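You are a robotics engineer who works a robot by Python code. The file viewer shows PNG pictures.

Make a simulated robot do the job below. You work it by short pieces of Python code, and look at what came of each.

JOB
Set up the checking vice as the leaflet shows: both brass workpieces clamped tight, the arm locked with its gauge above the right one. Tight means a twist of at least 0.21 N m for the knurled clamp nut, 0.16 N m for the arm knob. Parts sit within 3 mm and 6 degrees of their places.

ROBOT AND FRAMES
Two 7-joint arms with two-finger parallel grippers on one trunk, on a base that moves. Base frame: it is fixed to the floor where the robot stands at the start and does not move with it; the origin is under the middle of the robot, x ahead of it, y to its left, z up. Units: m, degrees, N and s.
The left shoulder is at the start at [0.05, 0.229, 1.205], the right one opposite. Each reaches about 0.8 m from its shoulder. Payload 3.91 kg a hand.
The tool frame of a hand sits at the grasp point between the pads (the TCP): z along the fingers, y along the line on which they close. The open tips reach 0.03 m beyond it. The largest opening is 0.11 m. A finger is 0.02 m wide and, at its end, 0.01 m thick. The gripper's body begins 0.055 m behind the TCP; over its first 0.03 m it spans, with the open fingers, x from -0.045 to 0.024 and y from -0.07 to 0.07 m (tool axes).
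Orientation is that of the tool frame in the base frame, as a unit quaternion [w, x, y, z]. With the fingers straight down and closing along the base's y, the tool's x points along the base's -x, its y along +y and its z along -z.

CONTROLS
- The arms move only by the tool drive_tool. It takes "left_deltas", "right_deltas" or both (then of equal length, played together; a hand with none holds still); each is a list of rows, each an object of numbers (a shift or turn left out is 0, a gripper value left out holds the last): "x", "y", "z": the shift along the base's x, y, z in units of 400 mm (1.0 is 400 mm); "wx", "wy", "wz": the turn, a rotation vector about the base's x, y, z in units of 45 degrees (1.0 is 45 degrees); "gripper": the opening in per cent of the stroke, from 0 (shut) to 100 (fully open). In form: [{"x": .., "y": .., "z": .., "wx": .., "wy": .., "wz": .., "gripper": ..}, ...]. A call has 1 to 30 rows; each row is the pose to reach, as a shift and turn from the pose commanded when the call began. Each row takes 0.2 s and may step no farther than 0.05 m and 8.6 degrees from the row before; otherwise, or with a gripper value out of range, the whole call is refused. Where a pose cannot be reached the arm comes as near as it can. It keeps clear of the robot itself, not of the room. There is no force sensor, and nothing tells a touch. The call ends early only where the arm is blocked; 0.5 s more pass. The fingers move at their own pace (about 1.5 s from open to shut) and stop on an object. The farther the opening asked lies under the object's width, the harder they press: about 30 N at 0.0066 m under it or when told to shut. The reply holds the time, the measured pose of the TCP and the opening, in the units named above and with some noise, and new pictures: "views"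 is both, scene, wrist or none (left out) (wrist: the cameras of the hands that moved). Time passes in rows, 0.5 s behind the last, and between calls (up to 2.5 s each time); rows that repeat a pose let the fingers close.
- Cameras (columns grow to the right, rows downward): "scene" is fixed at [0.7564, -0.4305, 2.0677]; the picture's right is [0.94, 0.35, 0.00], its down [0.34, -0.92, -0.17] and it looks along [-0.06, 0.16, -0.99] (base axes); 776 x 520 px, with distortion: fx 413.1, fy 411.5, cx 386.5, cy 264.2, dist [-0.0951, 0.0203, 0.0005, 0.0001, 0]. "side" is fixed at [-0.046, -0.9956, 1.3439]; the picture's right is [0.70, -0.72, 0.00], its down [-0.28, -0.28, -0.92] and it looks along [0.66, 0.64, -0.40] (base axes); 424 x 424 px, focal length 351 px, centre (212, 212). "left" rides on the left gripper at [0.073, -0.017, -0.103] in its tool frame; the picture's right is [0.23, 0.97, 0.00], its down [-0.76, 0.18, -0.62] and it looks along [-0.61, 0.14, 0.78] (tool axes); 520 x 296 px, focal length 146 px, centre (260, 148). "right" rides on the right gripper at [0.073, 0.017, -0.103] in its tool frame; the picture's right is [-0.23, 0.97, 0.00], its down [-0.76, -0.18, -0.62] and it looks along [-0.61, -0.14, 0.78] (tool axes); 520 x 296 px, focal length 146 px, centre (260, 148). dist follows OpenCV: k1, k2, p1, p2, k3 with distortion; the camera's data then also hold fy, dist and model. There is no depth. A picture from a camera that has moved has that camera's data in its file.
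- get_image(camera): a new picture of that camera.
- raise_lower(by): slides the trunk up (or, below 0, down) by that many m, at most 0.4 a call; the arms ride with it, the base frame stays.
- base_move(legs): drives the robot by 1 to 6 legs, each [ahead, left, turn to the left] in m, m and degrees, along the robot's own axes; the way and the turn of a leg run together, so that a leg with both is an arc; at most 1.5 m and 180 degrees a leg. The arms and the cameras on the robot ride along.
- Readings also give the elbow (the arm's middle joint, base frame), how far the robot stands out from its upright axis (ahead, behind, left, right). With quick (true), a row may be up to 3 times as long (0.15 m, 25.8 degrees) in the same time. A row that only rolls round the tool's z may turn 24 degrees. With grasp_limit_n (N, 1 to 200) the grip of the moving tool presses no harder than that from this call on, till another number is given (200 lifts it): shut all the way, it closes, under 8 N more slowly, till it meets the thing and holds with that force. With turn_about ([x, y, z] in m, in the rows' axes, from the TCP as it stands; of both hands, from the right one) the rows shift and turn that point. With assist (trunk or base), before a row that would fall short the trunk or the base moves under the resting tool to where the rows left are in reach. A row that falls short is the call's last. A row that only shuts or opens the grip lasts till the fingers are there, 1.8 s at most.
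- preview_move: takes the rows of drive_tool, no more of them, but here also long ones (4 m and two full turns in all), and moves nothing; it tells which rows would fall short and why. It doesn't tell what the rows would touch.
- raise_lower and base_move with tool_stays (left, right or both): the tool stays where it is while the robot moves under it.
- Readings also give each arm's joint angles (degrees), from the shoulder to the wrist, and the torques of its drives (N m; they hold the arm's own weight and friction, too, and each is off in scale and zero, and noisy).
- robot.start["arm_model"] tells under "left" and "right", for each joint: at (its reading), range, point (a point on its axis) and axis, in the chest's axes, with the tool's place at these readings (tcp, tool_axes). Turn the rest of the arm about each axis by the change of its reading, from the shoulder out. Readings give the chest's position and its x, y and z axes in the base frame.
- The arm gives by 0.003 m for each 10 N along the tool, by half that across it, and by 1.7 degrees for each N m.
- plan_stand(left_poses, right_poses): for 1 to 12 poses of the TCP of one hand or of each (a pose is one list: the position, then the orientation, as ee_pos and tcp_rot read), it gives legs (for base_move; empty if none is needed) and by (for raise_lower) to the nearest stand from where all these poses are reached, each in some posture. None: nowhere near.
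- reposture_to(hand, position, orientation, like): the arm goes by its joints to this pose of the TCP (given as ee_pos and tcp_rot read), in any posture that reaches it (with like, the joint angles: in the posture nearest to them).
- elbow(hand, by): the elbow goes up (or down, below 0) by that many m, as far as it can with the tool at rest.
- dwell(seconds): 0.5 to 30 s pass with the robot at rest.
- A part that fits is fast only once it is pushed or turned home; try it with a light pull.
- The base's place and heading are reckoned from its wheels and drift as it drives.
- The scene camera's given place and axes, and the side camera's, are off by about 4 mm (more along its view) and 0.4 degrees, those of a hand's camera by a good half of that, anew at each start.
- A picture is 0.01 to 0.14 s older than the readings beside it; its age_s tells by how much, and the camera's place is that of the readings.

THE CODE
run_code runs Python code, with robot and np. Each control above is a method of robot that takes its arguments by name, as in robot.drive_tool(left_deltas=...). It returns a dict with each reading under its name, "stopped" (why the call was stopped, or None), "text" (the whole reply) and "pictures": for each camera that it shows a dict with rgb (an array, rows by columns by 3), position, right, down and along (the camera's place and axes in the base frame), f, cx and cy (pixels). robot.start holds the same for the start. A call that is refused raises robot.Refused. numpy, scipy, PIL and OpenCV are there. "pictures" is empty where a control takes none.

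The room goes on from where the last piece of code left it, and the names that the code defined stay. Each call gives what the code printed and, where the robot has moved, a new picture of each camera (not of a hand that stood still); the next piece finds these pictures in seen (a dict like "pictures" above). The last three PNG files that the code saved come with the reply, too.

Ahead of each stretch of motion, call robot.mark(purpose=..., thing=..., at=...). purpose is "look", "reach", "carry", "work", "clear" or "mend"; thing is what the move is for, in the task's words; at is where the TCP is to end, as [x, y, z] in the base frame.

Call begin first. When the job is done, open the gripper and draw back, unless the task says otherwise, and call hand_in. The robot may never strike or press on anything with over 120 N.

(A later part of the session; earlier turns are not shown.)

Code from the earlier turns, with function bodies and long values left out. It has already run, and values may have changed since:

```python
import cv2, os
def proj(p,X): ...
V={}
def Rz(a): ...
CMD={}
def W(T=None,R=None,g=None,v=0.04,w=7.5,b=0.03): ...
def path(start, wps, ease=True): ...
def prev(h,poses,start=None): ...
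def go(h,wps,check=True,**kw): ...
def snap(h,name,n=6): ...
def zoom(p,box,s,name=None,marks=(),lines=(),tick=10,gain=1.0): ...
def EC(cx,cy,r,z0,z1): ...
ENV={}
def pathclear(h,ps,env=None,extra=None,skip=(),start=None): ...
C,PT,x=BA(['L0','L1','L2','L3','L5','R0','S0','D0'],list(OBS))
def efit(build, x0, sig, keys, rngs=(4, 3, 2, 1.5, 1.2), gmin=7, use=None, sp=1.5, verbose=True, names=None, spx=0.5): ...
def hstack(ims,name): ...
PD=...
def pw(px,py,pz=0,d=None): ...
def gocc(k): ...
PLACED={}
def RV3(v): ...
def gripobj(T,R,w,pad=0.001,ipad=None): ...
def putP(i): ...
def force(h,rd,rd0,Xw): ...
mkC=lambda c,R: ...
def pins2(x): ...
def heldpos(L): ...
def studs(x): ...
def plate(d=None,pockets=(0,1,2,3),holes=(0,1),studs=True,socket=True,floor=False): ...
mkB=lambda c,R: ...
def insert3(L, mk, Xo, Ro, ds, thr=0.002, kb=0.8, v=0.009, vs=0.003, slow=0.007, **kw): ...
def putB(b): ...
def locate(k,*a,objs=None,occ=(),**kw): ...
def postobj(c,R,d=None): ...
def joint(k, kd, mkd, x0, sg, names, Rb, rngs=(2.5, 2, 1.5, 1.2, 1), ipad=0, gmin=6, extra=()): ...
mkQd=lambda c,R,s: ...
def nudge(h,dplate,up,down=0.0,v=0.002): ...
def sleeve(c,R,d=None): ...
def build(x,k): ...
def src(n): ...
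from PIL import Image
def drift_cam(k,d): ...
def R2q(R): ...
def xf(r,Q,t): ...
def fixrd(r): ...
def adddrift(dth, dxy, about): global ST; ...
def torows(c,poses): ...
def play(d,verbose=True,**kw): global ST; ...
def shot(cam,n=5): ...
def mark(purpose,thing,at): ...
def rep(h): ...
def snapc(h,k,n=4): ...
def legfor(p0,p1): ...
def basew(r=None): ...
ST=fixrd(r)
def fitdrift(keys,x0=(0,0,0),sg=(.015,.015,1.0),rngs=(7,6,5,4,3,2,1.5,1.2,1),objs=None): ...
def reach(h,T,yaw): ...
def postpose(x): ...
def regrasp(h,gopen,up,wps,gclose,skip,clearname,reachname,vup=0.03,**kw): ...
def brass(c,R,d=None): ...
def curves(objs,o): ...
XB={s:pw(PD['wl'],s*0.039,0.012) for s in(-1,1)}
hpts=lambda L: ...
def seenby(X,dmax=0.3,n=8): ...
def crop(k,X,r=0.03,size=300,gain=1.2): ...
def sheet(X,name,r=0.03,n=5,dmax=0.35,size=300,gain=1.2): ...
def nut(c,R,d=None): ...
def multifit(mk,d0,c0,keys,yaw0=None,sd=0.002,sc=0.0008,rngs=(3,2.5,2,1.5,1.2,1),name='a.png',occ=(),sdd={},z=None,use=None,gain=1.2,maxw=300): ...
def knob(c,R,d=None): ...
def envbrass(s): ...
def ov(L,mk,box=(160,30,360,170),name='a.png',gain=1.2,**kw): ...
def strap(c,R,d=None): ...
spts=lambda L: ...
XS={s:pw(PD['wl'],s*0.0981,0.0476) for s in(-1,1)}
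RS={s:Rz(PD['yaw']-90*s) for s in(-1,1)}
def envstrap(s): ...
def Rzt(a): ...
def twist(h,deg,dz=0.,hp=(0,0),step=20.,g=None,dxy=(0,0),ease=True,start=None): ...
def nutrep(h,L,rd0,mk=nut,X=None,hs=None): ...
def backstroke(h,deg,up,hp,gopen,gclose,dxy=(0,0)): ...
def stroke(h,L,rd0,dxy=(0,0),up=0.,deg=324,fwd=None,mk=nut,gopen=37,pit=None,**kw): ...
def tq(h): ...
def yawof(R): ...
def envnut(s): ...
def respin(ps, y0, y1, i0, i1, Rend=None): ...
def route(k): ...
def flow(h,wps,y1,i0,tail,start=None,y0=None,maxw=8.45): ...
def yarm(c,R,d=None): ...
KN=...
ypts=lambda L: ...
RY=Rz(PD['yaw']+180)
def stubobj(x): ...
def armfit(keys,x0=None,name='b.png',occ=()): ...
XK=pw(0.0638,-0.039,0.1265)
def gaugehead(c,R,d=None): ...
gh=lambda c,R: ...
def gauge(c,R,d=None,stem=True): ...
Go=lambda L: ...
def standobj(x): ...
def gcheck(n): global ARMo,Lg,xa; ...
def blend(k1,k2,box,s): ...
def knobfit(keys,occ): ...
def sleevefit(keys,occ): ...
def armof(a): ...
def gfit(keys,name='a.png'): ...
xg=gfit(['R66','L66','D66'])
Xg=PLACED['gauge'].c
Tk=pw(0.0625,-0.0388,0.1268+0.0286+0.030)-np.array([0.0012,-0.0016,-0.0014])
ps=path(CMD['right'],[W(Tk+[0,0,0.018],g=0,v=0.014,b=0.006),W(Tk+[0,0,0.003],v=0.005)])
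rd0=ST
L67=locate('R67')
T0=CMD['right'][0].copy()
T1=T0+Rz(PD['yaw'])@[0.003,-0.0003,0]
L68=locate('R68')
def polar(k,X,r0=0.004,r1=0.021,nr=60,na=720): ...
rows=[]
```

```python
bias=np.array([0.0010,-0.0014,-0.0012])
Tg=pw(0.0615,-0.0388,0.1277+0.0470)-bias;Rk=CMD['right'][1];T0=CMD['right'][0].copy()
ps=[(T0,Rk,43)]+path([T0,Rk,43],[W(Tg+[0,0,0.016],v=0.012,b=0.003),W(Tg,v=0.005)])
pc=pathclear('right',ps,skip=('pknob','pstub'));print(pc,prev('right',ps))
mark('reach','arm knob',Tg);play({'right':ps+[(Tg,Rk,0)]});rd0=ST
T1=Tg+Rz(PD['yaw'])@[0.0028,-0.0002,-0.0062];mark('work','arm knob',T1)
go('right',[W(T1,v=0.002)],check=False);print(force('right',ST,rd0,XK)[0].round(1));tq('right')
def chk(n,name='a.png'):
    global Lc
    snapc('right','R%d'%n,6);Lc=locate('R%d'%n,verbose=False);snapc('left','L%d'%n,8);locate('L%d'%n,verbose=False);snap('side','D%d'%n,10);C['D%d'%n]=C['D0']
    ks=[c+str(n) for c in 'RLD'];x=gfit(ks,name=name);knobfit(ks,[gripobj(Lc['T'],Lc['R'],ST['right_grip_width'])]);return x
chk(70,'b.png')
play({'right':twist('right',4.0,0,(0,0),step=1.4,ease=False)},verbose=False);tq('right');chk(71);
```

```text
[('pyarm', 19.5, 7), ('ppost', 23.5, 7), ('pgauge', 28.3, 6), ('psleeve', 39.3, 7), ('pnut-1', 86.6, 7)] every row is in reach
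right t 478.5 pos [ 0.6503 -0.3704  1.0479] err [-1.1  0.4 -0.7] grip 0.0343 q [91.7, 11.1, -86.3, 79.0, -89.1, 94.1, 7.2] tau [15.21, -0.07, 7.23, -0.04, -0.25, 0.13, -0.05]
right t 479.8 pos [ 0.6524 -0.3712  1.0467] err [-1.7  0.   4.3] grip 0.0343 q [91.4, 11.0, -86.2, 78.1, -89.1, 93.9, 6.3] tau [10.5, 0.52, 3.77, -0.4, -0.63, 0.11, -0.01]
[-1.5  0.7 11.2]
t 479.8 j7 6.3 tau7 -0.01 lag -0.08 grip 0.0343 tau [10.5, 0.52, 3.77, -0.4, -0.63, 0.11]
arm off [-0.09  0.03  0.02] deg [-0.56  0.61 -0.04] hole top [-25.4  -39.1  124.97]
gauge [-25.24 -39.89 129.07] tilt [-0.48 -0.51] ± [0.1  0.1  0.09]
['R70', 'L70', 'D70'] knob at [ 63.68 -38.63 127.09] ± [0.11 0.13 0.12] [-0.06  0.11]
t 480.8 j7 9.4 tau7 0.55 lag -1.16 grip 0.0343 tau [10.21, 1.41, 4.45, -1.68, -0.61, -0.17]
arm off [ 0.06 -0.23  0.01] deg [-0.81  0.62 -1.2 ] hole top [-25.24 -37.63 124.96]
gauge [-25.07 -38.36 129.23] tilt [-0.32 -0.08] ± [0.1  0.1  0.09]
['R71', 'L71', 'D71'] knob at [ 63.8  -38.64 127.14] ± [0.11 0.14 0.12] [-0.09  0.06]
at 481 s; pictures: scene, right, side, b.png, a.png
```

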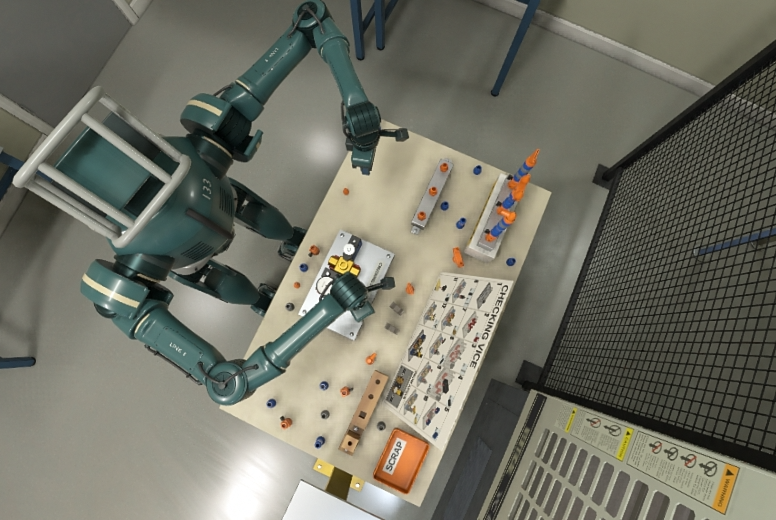

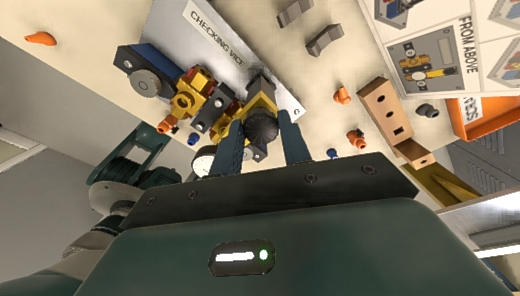

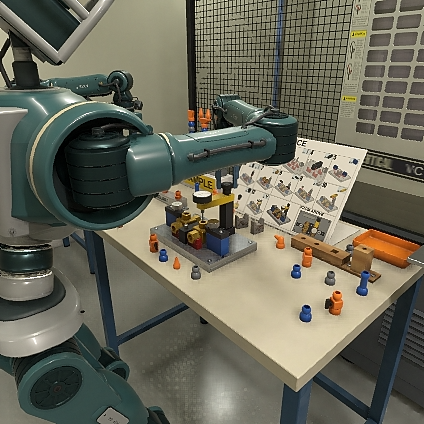

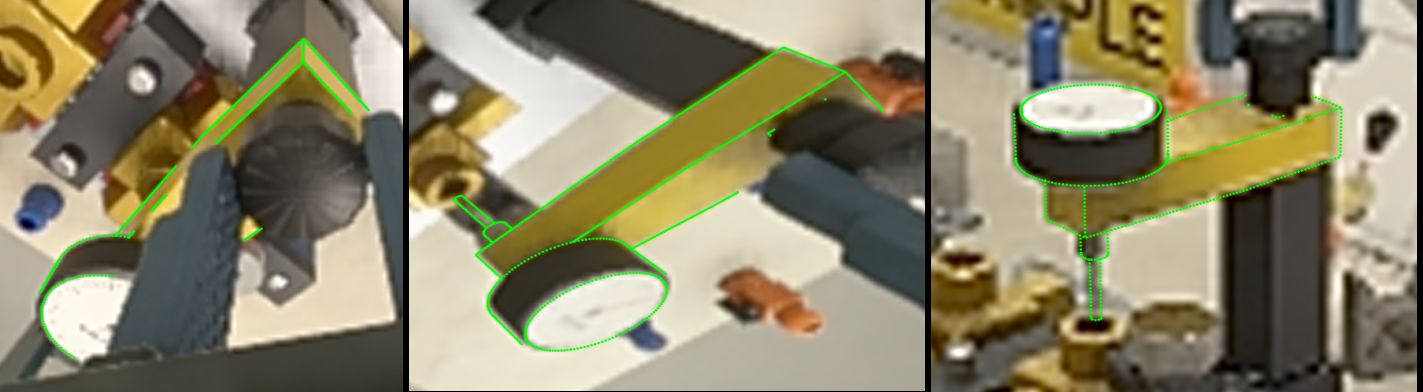

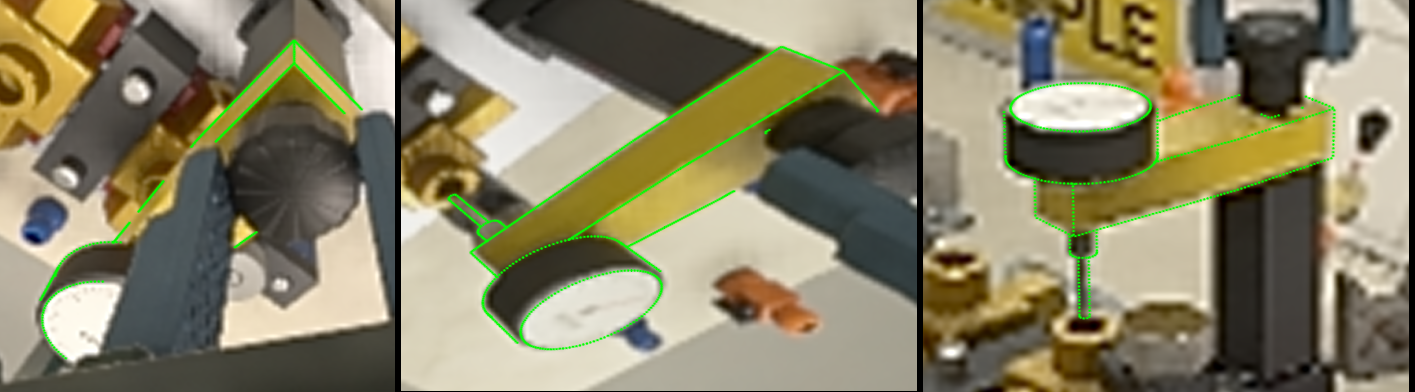

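```python
T0=CMD['right'][0].copy();Rk=CMD['right'][1];T1=T0+[0,0,0.0042];st=[T1,Rk,45]
mark('clear','arm knob',T1+[0,0,0.05])
play({'right':[(T0*0.5+T1*0.5,Rk,0),(T1,Rk,0),tuple(st)]+path(st,[W(T1+[0,0,0.05],v=0.014)])})
xg4=chk(72)
```

```text
right t 482.9 pos [ 0.6534 -0.3722  1.0947] err [-0.7 -1.  -1.9] grip 0.0493 q [96.0, 10.4, -83.6, 76.9, -86.2, 98.3, 10.3] tau [14.59, -0.83, 7.16, -0.27, -0.06, 0.18, 0.01]
arm off [-1.53  0.08  0.51] deg [-0.35  3.03 -0.2 ] hole top [-27.53 -38.71 121.71]
gauge [-28.08 -39.68 125.47] tilt [-0.6  -1.73] ± [0.11 0.12 0.1 ]
['R72', 'L72', 'D72'] knob at [ 61.35 -38.67 127.62] ± [0.1  0.13 0.08] [-0.   -0.54]
at 483 s; pictures: scene, right, side, a.png
```

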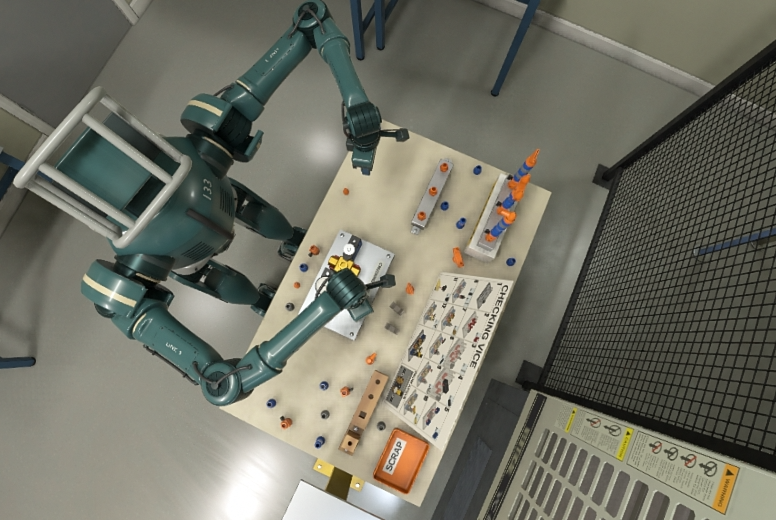

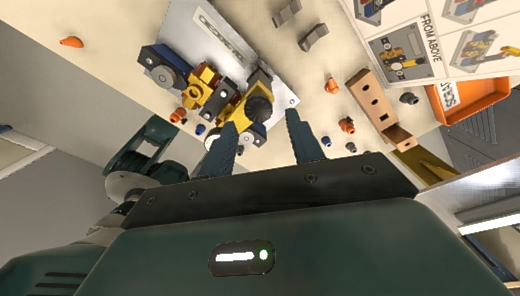

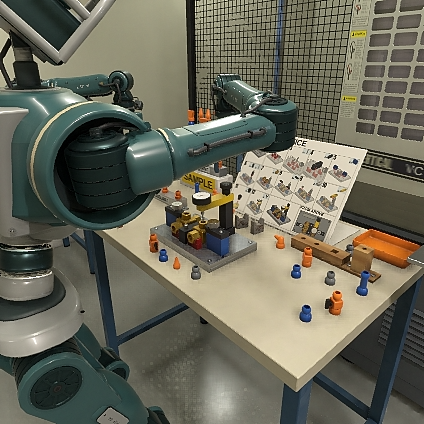

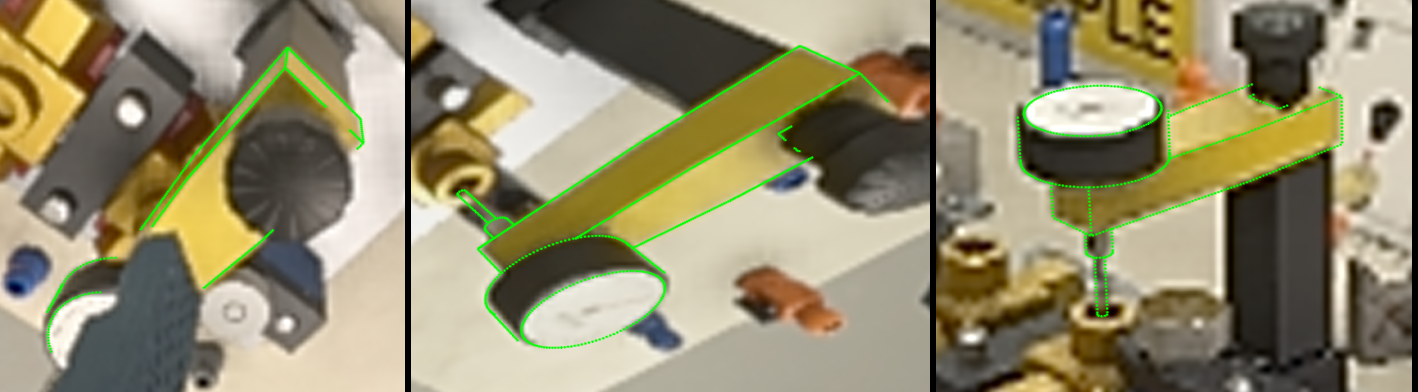

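```python
Te=np.array([0.52,-0.58,1.13]);T0=CMD['right'][0].copy()
ps=path(CMD['right'],[W(T0+[-0.01,-0.03,0.025],v=0.025,b=0.03),W(Te,v=0.035)]);print(pathclear('right',ps),prev('right',ps))
mark('clear','checking vice',Te);play({'right':ps})
snap('scene','S73',8);C['S73']=C['S0'];snap('side','D73',8);C['D73']=C['D0'];snapc('right','R73',6);locate('R73');snapc('left','L73',8);locate('L73')
box=(215,105,560,510)
hstack([zoom(V['S0'],box,2.3,None,gain=1.0),zoom(V['S73'],box,2.3,None,gain=1.0)],'a.png')
Image.fromarray(blend('S0','S73',box,2.6)).save('b.png')
zoom(V['D73'],(150,170,265,275),9,'c.png',gain=1.3);
```

```text
[('pknob', 41.5, 0), ('pgauge', 56.5, 0), ('pstub', 58.9, 0), ('pyarm', 70.0, 0), ('ppost', 73.4, 0)] every row is in reach
right t 485.2 pos [ 0.52   -0.5813  1.129 ] err [-0.  -1.3 -1. ] grip 0.0493 q [97.8, 55.7, -76.6, 118.0, -76.7, 104.9, 7.7] tau [11.24, -1.29, 6.36, -1.46, -0.09, 0.22, -0.03]
R73 n 120 vis-read [ 1.95 -0.14 -0.93] [-0.2   0.03  0.04] | vis-cmd [ 1.95 -1.39 -1.93] [-0.12 -0.28  0.18]
L73 n 420 vis-read [ 2.42 -2.16 -1.22] [-0.15  0.03 -0.05] | vis-cmd [ 1.7  -2.83 -0.12] [-0.14 -0.19 -0.19]
at 485 s; pictures: scene, right, side, a.png, b.png, c.png
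```

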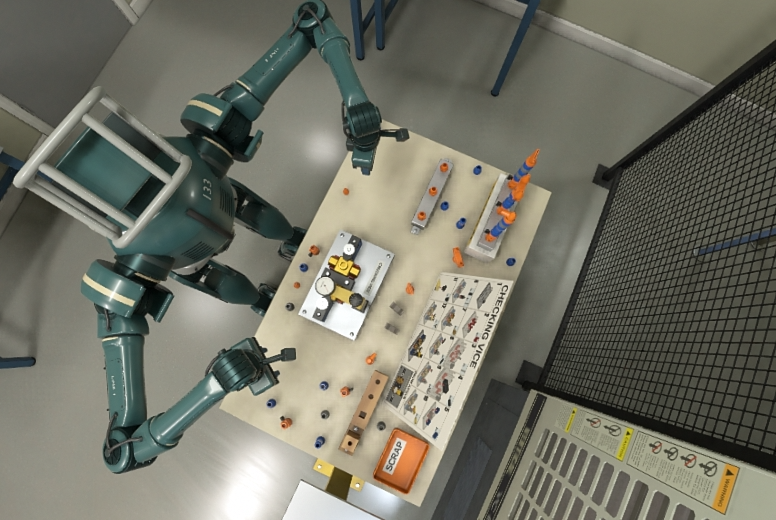

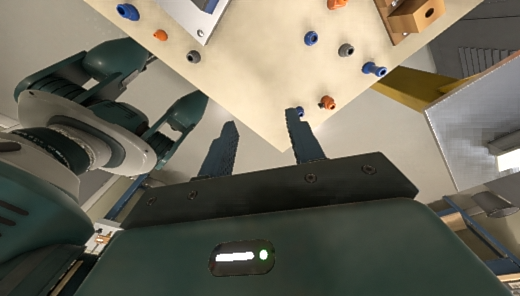

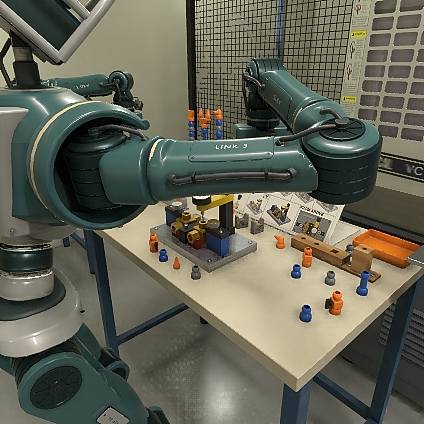

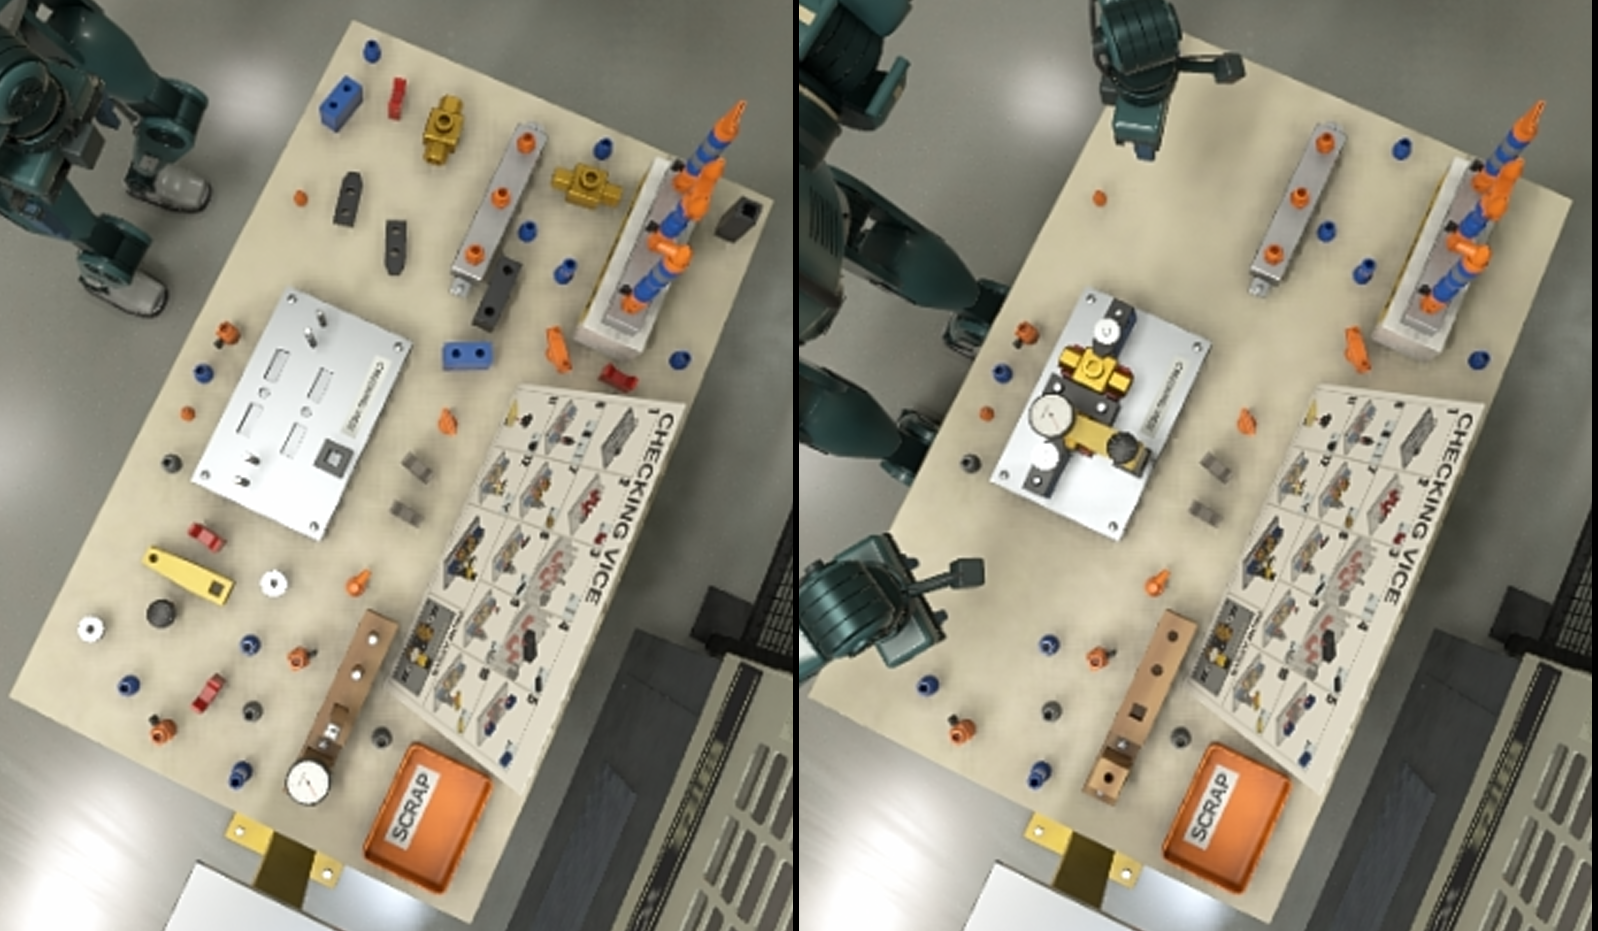

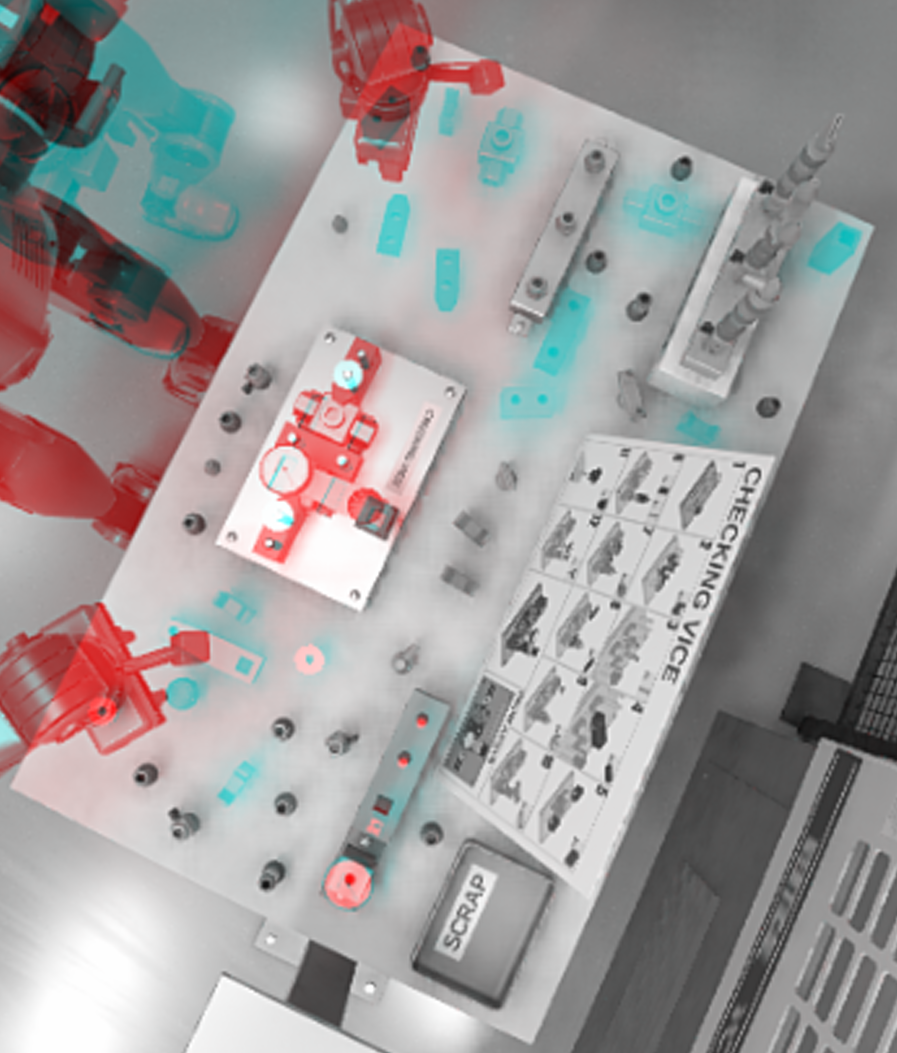

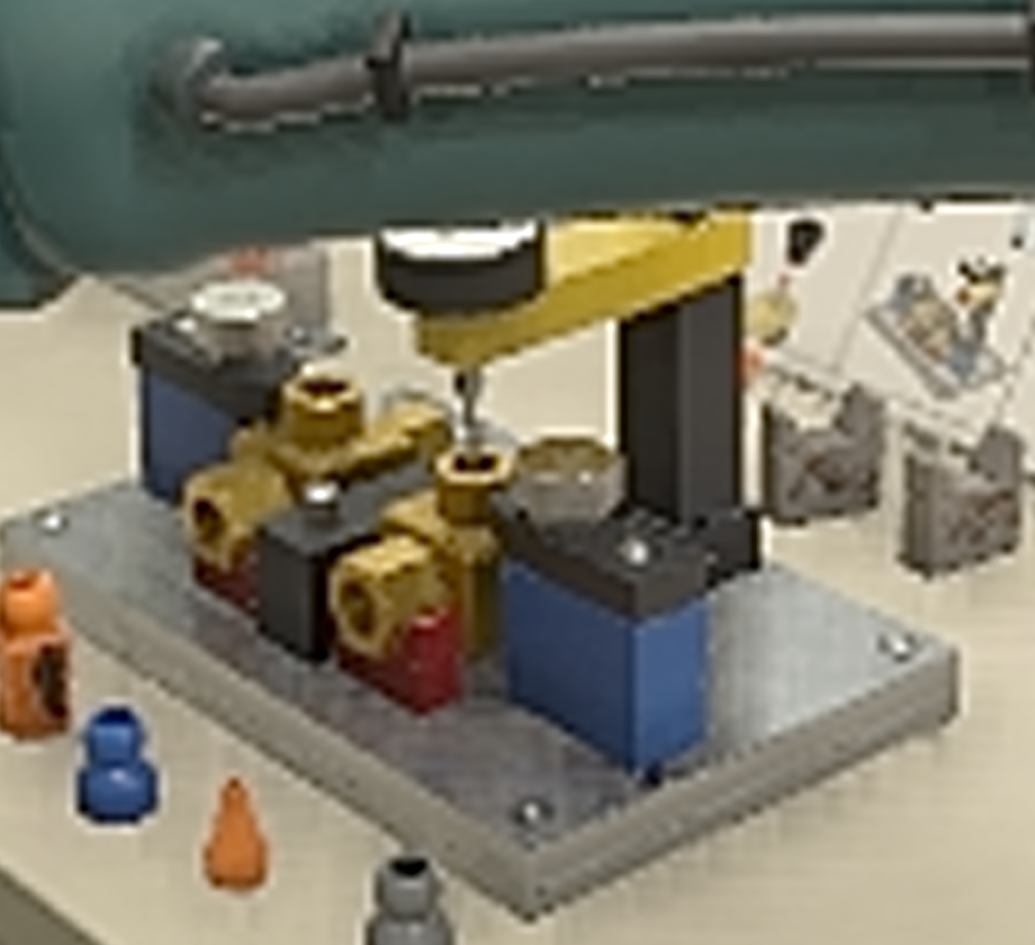

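```python
ks=['R72','R69','R66','R163','L73','D73']
for name,mk,X,R in [('brass-1',brass,XB[-1],Rz(PD['yaw'])),('brass1',brass,XB[1],Rz(PD['yaw'])),('strap-1',strap,XS[-1],RS[-1]),('strap1',strap,XS[1],RS[1])]:
    occ=[o for n,o in PLACED.items() if n!=name]+[plate(pockets=[],holes=[])]
    def b(x,k): return C[k],[mk(X+Rz(PD['yaw'])@x[:3],R@RV3(x[3:]))],gocc(k)+occ
    x=efit(b,np.zeros(6),[.002]*3+[.02]*3,ks,rngs=(2,1.5,1,1),verbose=False,sp=1);print(name,(x[:3]*1e3).round(1),'mm',np.degrees(x[3:]).round(1),'deg')
print(ST['left_grip_width'],ST['right_grip_width'])
```

```text
brass-1 [ 0.9 -0.1 -0.2] mm [-0.1  0.3 -0.1] deg
brass1 [0.6 0.2 0.1] mm [-0.1  0.5 -0.8] deg
strap-1 [ 0.8 -0.8  1.3] mm [-2.1  0.6  0.8] deg
strap1 [-0.4 -0.   1. ] mm [ 1.3  0.  -0.1] deg
0.0457 0.0493
at 485 s; pictures: none, as the robot has not moved
```

Request:
hand_in()

```text
Handed in.
```

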